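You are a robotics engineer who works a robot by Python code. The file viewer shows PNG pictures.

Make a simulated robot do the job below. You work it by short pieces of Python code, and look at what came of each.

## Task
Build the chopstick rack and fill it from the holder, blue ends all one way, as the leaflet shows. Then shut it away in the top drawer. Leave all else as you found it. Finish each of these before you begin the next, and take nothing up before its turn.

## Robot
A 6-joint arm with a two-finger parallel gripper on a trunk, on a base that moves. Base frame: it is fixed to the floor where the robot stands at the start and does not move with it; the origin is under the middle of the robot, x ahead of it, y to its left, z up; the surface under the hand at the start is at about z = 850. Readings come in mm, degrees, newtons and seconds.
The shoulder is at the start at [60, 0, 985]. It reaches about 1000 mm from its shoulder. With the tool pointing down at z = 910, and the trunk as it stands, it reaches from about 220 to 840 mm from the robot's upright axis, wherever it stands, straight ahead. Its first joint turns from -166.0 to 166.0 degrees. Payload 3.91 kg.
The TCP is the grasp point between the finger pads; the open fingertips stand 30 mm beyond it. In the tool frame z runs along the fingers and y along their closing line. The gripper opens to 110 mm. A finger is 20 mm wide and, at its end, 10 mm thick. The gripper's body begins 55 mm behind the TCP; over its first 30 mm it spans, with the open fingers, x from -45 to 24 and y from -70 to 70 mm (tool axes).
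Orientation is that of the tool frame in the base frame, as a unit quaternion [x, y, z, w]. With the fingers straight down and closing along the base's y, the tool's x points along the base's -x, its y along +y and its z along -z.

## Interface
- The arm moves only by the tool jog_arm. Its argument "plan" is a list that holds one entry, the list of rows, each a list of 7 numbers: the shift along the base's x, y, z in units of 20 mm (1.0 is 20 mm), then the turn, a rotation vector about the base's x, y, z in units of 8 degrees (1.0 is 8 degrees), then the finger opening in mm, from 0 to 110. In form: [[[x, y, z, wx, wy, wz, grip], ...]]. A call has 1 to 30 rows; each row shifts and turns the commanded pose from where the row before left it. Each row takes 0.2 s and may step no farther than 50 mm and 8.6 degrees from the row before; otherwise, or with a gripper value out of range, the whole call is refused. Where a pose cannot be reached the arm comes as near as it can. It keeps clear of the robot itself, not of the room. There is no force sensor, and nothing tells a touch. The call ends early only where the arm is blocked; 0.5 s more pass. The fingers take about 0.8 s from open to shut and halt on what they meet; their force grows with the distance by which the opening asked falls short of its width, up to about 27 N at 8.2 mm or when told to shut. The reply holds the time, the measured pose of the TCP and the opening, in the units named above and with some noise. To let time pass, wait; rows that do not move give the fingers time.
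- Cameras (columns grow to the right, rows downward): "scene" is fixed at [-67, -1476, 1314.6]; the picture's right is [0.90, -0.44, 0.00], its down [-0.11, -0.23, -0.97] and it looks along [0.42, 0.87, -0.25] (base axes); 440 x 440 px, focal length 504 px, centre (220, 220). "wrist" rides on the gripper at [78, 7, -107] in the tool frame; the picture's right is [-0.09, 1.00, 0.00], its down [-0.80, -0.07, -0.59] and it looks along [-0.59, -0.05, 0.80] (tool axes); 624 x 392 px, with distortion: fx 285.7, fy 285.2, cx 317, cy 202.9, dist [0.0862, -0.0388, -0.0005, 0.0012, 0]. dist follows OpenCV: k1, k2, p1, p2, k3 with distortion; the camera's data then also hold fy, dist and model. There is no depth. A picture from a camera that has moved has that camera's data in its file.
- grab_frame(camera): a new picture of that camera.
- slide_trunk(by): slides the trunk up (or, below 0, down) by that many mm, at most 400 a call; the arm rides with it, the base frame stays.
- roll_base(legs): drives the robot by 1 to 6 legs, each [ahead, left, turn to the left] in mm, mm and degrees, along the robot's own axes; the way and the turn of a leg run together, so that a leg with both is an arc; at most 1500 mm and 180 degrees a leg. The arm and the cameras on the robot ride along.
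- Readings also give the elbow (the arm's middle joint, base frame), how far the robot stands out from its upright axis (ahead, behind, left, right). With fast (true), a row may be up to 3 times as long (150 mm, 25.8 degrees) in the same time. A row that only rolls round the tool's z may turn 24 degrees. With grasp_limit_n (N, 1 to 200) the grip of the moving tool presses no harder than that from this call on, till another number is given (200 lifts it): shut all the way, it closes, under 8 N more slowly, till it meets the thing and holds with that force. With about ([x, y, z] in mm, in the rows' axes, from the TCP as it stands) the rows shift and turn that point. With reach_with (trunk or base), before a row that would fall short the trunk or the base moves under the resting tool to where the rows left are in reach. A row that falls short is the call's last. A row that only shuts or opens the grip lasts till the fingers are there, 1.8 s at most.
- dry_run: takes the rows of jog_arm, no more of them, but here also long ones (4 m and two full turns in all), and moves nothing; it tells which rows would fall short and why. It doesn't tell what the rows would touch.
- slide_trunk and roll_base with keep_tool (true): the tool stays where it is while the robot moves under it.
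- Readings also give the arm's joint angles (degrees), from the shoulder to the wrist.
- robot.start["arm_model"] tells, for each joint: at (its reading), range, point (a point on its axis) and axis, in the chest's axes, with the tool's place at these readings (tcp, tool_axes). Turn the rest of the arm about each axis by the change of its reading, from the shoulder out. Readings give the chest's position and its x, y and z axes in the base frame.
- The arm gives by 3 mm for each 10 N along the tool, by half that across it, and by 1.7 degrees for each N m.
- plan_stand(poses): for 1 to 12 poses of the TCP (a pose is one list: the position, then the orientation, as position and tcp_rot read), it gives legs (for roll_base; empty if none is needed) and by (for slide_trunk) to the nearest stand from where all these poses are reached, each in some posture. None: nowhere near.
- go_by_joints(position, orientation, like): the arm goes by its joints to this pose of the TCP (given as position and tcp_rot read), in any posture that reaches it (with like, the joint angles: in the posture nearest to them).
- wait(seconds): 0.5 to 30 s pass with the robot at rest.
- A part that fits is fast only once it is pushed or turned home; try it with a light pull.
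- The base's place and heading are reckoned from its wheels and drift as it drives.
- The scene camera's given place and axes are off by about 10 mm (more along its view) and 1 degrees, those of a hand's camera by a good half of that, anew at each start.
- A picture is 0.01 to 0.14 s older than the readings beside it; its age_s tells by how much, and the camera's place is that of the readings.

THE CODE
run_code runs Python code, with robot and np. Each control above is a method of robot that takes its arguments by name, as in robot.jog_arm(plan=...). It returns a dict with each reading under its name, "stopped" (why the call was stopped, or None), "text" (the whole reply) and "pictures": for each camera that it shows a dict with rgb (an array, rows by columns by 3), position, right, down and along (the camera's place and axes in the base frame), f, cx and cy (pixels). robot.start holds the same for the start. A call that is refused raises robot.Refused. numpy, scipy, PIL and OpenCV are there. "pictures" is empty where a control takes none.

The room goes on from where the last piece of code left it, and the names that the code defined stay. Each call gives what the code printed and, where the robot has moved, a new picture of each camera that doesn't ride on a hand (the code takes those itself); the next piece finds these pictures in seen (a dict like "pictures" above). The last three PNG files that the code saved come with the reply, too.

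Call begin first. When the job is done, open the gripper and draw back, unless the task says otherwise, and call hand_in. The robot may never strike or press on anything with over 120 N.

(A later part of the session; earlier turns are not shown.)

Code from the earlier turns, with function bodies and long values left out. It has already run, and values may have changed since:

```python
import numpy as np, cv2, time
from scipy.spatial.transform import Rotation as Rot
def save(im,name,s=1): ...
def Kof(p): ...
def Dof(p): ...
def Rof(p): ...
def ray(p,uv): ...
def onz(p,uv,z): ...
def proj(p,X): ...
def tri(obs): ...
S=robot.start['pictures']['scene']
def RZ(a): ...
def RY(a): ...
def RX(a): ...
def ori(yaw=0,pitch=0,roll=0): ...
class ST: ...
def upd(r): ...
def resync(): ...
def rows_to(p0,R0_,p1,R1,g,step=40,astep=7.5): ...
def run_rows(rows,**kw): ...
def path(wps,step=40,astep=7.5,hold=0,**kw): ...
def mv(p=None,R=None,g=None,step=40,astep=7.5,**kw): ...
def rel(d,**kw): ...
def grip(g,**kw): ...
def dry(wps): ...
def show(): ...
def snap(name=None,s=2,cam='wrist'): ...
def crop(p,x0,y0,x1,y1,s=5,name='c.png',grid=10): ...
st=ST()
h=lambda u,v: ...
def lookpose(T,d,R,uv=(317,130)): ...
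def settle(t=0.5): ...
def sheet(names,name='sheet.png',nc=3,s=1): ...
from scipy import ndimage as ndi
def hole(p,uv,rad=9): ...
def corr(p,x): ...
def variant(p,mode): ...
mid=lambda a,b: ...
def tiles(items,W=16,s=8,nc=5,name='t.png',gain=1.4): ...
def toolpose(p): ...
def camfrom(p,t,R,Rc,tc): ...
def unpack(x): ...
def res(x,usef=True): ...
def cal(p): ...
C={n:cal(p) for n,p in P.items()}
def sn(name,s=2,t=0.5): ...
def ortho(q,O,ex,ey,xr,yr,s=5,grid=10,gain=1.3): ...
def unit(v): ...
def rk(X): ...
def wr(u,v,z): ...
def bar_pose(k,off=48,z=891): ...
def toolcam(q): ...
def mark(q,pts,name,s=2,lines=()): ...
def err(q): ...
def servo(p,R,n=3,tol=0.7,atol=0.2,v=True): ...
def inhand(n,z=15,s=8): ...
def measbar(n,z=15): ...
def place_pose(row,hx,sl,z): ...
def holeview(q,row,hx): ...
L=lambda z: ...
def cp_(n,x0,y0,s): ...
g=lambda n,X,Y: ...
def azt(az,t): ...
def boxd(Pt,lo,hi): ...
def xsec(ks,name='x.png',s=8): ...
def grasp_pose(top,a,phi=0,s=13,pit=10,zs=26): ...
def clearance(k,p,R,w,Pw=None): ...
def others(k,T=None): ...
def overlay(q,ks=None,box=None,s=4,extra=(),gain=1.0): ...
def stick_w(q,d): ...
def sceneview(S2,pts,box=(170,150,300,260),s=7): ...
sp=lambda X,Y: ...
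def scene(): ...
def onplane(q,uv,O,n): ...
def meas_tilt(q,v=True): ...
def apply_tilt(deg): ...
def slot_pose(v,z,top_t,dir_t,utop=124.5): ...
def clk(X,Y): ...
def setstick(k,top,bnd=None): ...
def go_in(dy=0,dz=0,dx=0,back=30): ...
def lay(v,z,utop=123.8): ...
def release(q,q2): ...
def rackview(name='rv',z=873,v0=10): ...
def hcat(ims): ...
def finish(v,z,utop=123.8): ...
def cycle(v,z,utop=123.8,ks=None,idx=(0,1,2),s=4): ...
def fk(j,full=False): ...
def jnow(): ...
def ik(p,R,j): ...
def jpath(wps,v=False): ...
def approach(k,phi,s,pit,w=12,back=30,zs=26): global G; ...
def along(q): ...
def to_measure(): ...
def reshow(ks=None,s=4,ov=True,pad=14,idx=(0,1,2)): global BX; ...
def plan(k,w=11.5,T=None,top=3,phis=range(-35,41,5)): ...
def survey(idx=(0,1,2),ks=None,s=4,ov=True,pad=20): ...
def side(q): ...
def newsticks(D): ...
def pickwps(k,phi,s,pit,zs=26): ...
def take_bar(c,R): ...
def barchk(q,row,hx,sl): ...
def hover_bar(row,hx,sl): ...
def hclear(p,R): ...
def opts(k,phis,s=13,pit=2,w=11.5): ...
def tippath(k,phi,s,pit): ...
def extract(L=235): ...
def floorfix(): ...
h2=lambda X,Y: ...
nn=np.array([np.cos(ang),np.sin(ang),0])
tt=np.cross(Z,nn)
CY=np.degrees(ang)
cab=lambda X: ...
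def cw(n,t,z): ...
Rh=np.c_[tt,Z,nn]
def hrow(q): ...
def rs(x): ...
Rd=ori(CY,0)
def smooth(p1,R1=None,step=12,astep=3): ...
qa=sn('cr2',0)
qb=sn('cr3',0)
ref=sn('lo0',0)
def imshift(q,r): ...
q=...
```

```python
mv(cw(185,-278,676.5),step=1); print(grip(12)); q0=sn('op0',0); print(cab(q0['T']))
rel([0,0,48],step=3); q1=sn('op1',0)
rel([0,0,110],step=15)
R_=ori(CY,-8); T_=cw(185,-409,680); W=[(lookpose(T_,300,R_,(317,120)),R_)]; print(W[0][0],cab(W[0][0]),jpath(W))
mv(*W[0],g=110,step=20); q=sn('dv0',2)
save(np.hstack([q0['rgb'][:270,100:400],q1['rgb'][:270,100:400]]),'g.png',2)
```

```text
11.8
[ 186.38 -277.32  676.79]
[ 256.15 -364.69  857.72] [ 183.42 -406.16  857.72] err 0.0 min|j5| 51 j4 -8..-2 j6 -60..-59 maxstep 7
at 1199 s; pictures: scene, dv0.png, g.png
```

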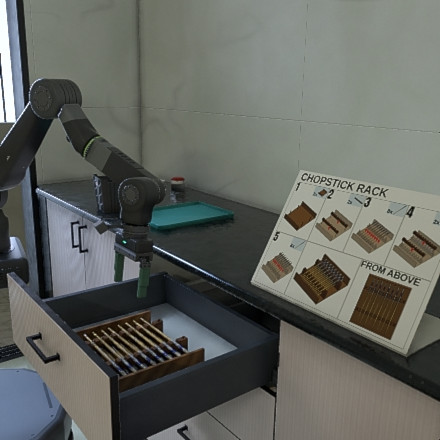

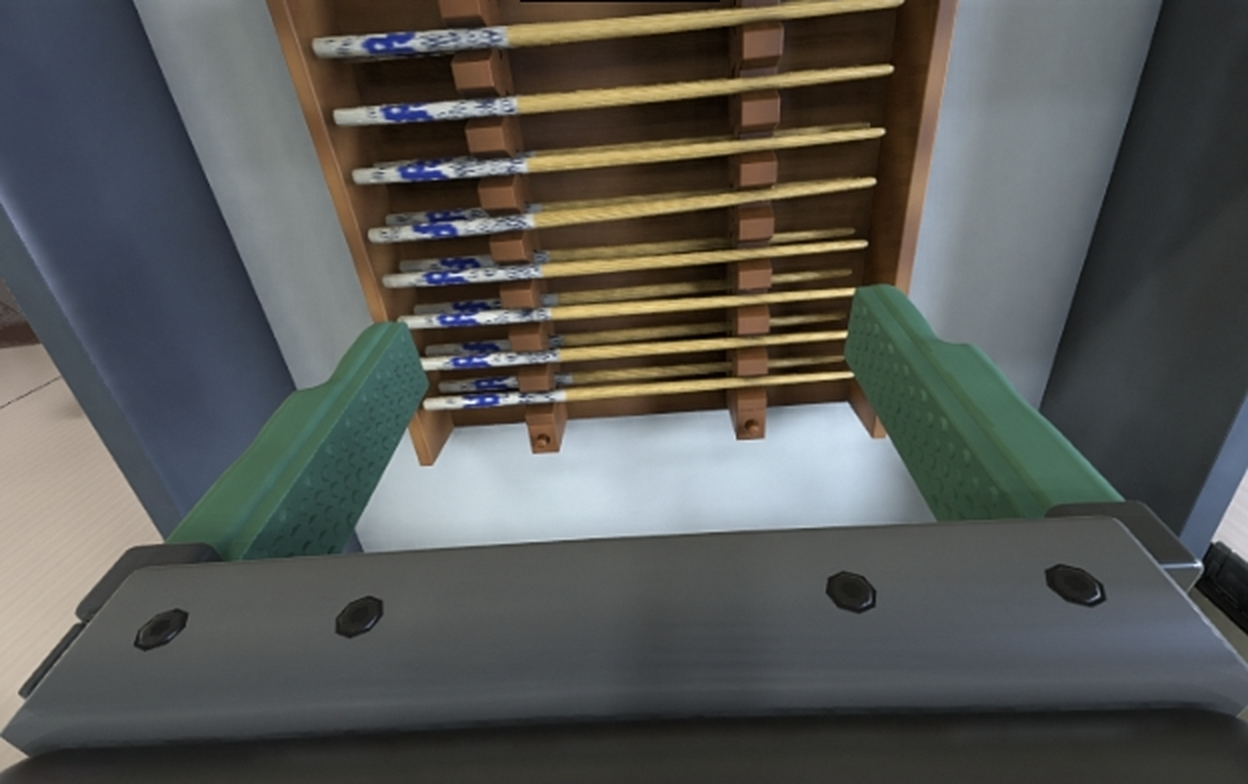

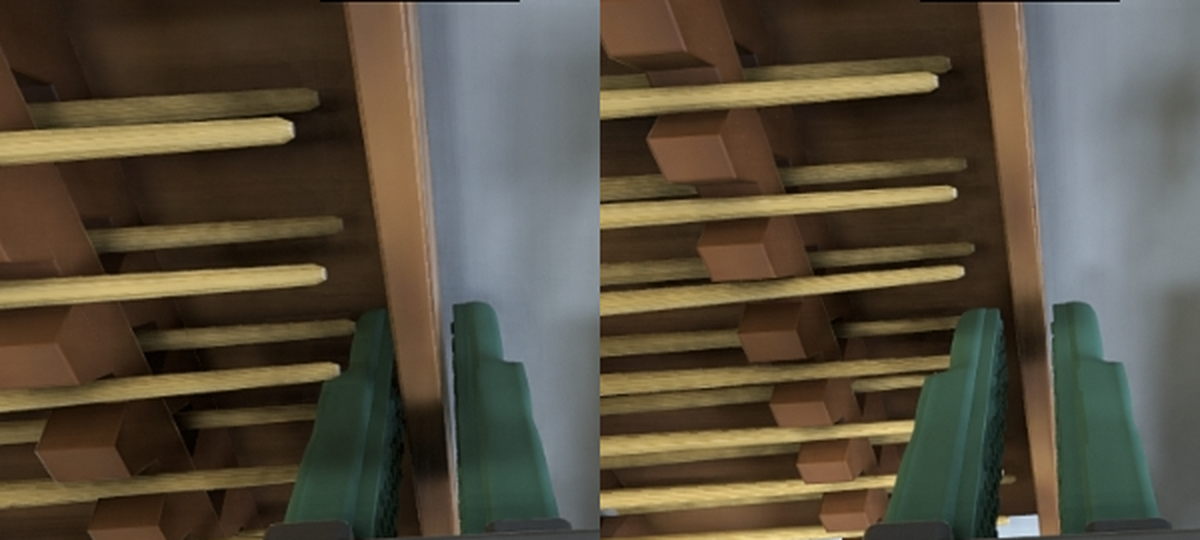

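```python
R_=ori(CY-90,-5); T_=cw(185,-345,680); W=[(cw(185,-380,900),ori(CY-45,-5)),(lookpose(T_,215,R_,(317,75)),R_)]; print(cab(W[1][0]),jpath(W))
if cab(W[1][0])[2]>760:
    path(W,step=20,astep=6); q=sn('dv1',0)
    W=[(lookpose(cw(185,-470,680),215,R_,(317,75)),R_)]; print(cab(W[0][0])); mv(*W[0],step=20); q2=sn('dv2',0)
    save(np.vstack([q['rgb'][:200,130:500],q2['rgb'][:200,130:500]]),'g.png',3.2)
    save(ortho(C['dv0'],cw(185,-409,680),-tt,-nn,(-140,140),(-110,110),3.5,gain=1.3),'o.png')
```

```text
[ 182.68 -385.55  781.28] err 0.0 min|j5| 58 j4 -7..2 j6 -54..23 maxstep 6
[ 182.68 -510.55  781.28]
at 1206 s; pictures: scene, g.png, o.png
```

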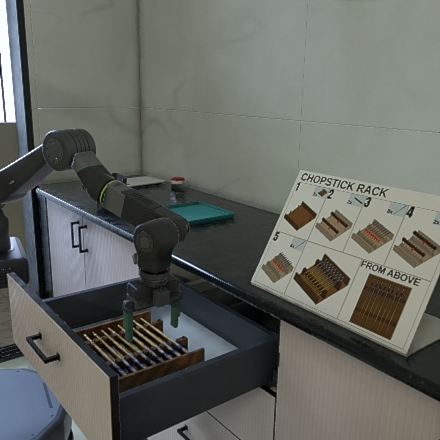

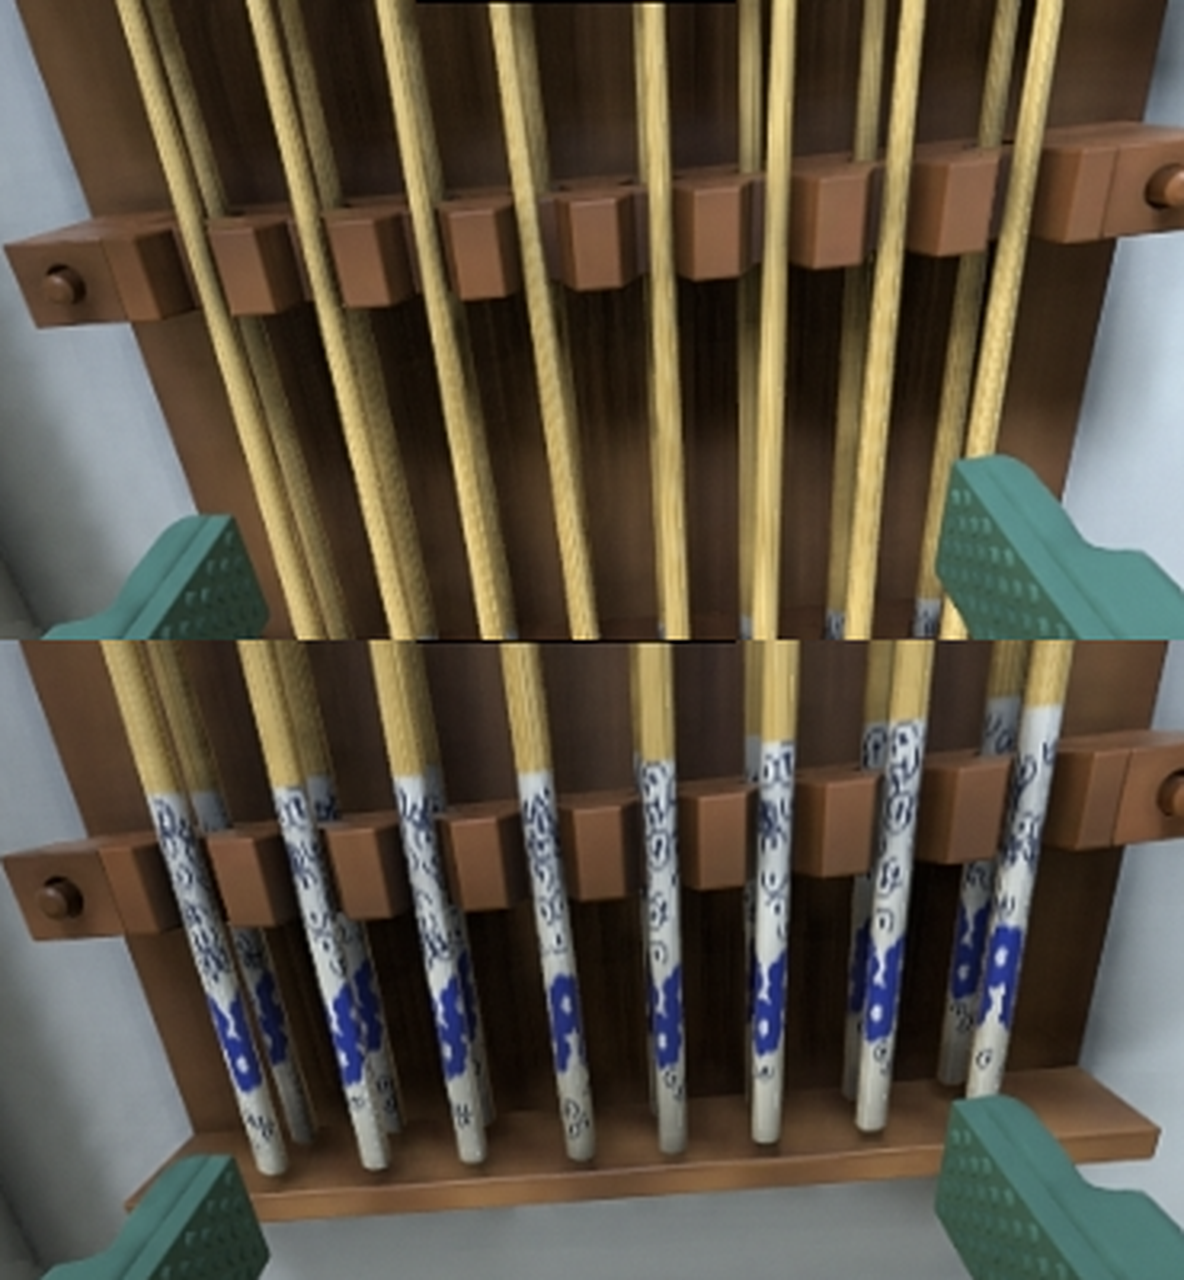

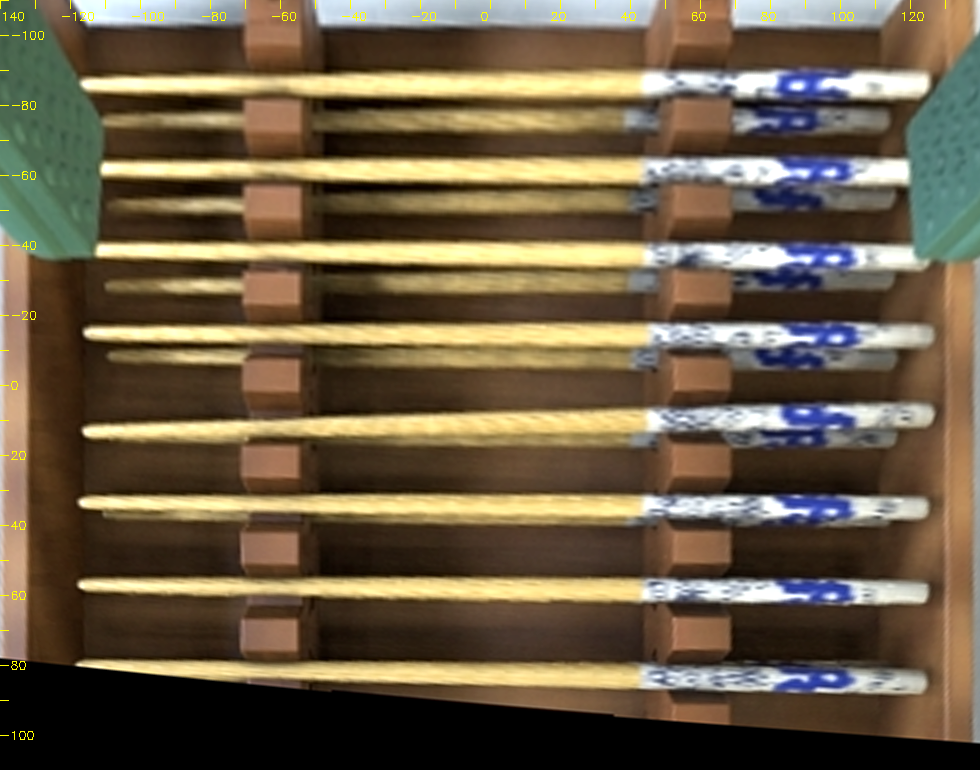

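```python
W=[(cw(183,-480,950),R_),(cw(170,-380,1020),ori(CY,-5)),(cw(-40,-340,1000),ori(CY,40)),(cw(-110,-380,900),Rh),(cw(-110,-396,735),Rh)]
print(jpath(W),dry(W))
mv(*W[0],step=20); st.g=50; path(W[1:4],step=30,astep=6); mv(*W[4],step=18); q=sn('hc0',0); print(cab(q['T']),err(q))
n0=363-413
box=[(cw(n0,t,z),cw(n0,t2,z2)) for t,z,t2,z2 in ((-460,729,-333,729),(-460,739,-333,739),(-460,729,-460,739),(-333,729,-333,739))]
mark(q,[],'g.png',1.6,lines=box)
```

```text
err 0.0 min|j5| 73 j4 -5..75 j6 -110..21 maxstep 8 every row is in reach
[-110.78 -395.61  734.01] (array([-0.84,  0.24, -0.99]), array([ 0.37,  0.08, -0.36]))
at 1220 s; pictures: scene, g.png
```

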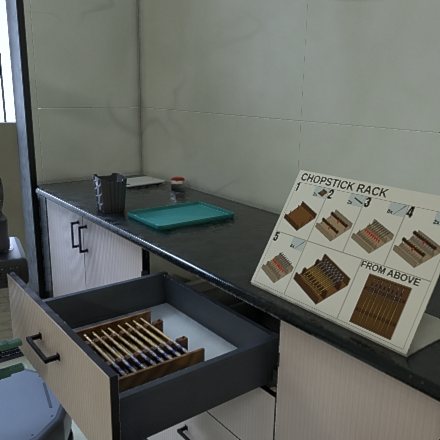

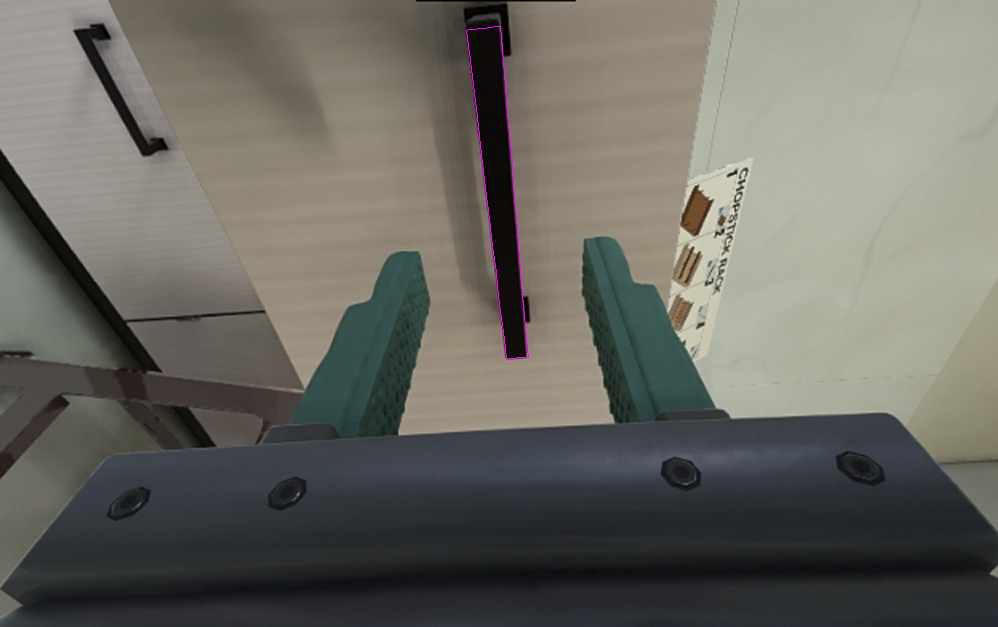

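```python
mv(cw(-63,-396,735.5),step=6); print(grip(0)); q=sn('hc1',0); n_grip=cab(q['T'])[0]; print(cab(q['T']))
smooth(cw(130,-396.3,735.5),step=11); q=sn('_',0); print(cab(q['T']),cab(err(q)[0]),st.w); Smid=scene()
smooth(cw(290,-396.8,735.5),step=10); q=sn('_',0); print(cab(q['T']),cab(err(q)[0]),st.w)
smooth(cw(338,-397,735.5),step=4); q=sn('_',0); print(cab(q['T']),cab(err(q)[0]),st.w)
for n_ in (343,346,349,351,353,355,357):
    mv(cw(n_,-397,735.5),step=1.2); q=sn('hc2',0); e=cab(err(q)[0]); print(n_,cab(q['T']),e)
    if e[0]<-4.5 and n_>=351: break
save(np.vstack([C['hd3']['rgb'][:270],q['rgb'][:270]]),'g.png',1.5); save(Smid['rgb'][250:440,40:300],'sc.png',3)
```

```text
10.1
[ -63.04 -395.32  734.32]
[ 130.64 -396.08  735.15] [ 0.64  0.22 -0.35] 10.1
[ 290.21 -397.3   735.08] [ 0.21 -0.5  -0.42] 10.1
  dev [4.91 0.68 0.7 ] 0.51 
[ 342.12 -397.75  735.15] [ 4.12 -0.75 -0.35] 10.1
  dev [ 5.    0.94 -1.1 ] 0.51 
343 [ 346.96 -397.94  734.44] [ 3.96 -0.94 -1.06]
346 [ 347.8  -396.69  735.38] [ 1.8   0.31 -0.12]
349 [ 349.34 -397.47  734.5 ] [ 0.34 -0.47 -1.  ]
351 [ 350.24 -397.59  733.95] [-0.76 -0.59 -1.55]
353 [ 350.25 -397.58  733.96] [-2.75 -0.58 -1.54]
355 [ 350.25 -397.58  733.95] [-4.75 -0.58 -1.55]
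at 1249 s; pictures: scene, g.png, sc.png
```

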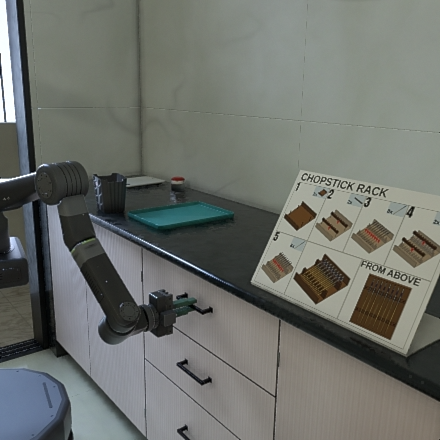

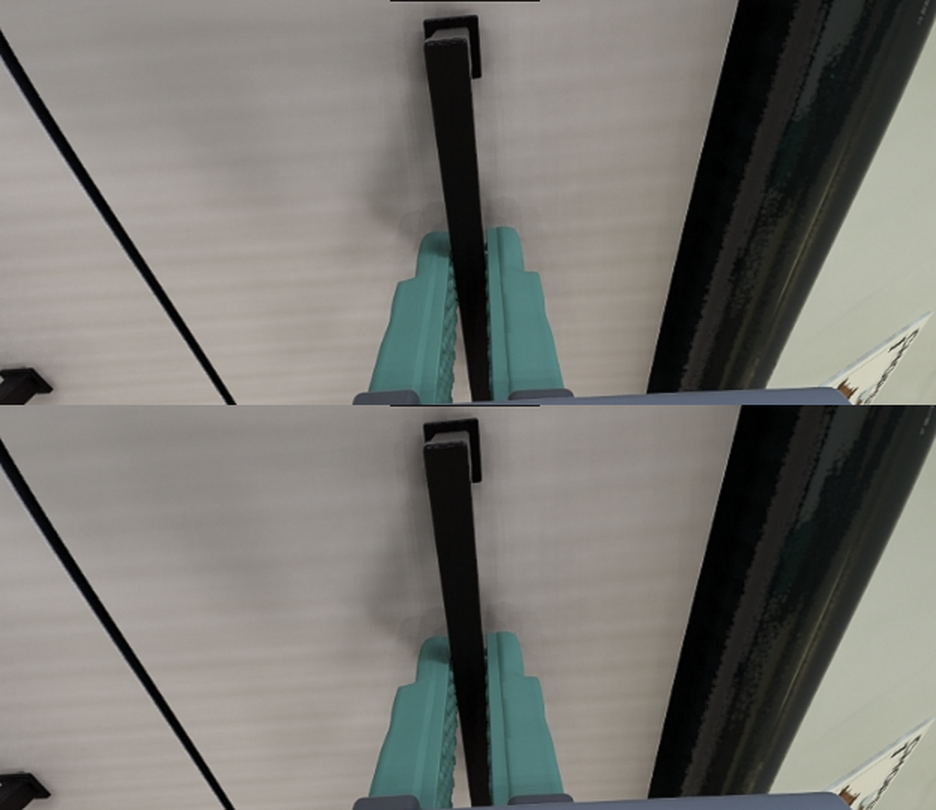

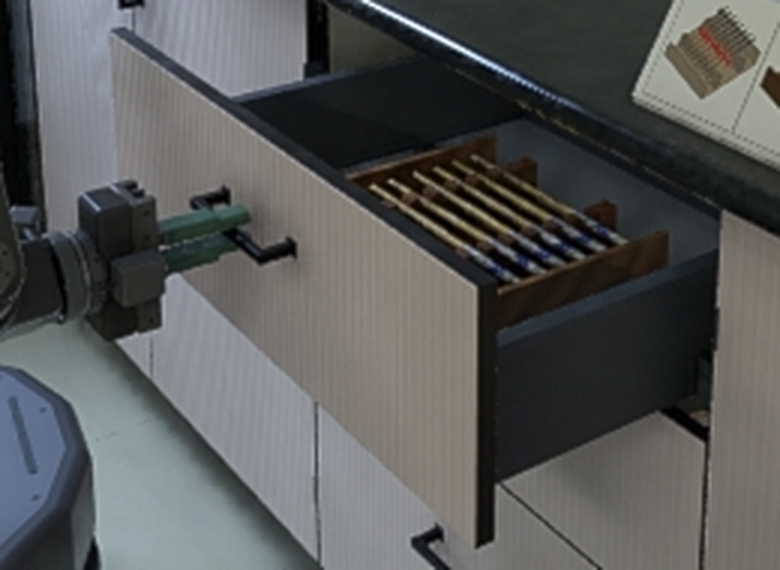

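```python
mv(cw(351,-397,735.2),step=1.5); grip(50); mv(cw(280,-397,735),step=10); q=sn('end0',0)
box=[(cw(363,t,z),cw(363,t2,z2)) for t,z,t2,z2 in ((-460,729,-333,729),(-460,739,-333,739),(-460,729,-460,739),(-333,729,-333,739))]
mark(q,[],'g.png',1.5,lines=box)
W=[(cw(230,-395,820),Rh),(cw(230,-300,960),ori(CY,30)),((280,100,1130),ori(0,0))]; print(jpath(W))
path(W,step=30,astep=6); grip(110); settle(2); show()
Se=scene(); save(hcat([S['rgb'][140:440],Se['rgb'][140:440]]),'sc.png',2)
```

```text
err 0.0 min|j5| 56 j4 -0..94 j6 -84..-1 maxstep 9
p [ 280.7  100.2 1131. ] cmd [ 280.  100. 1130.] w 109.7 j [1.4, 2.7, 0.0, 92.2, -0.1, 84.7, -1.3] t 1265.4
at 1265 s; pictures: scene, g.png, sc.png
```

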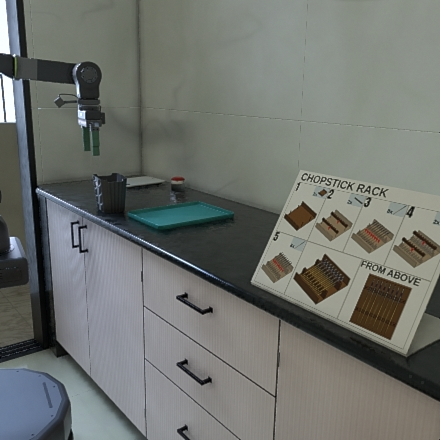

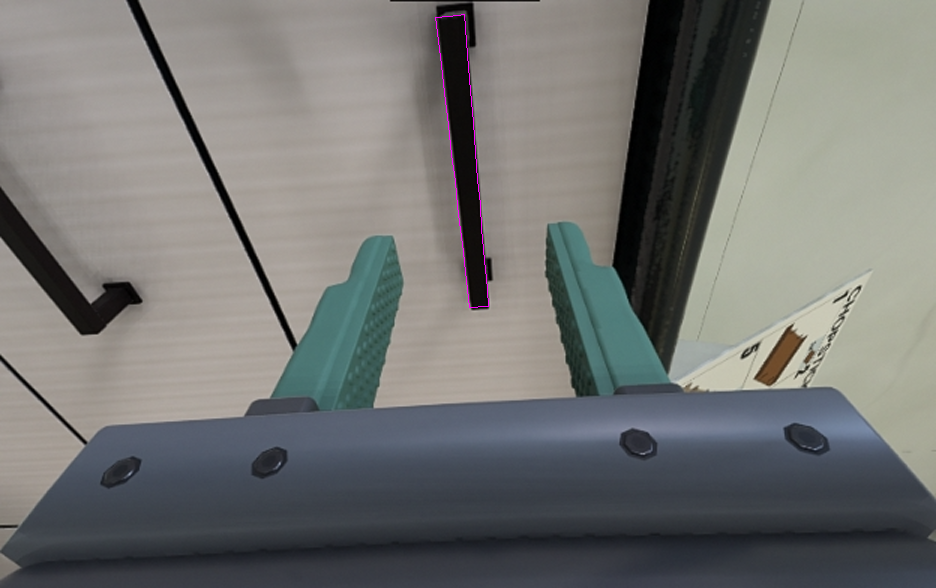

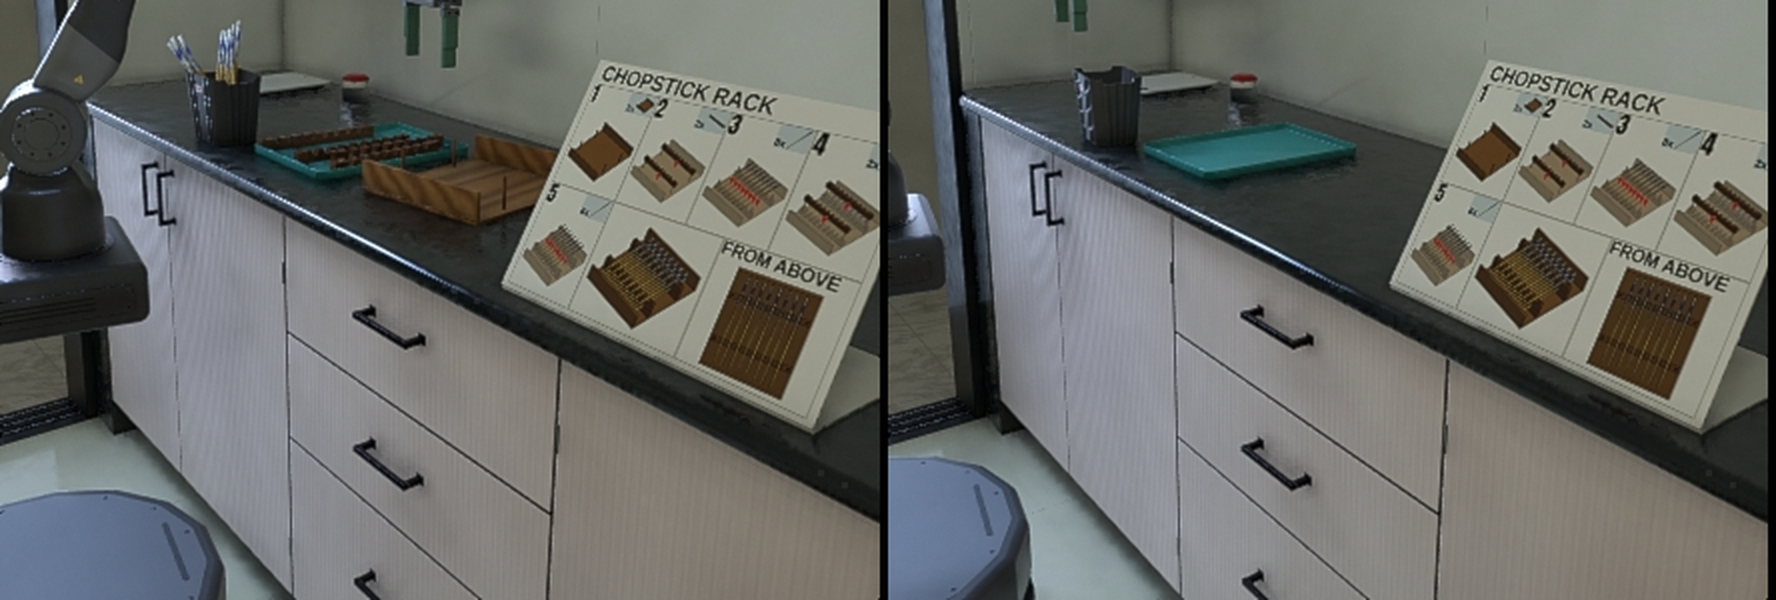

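Request:
hand_in()

```text
Handed in.
```

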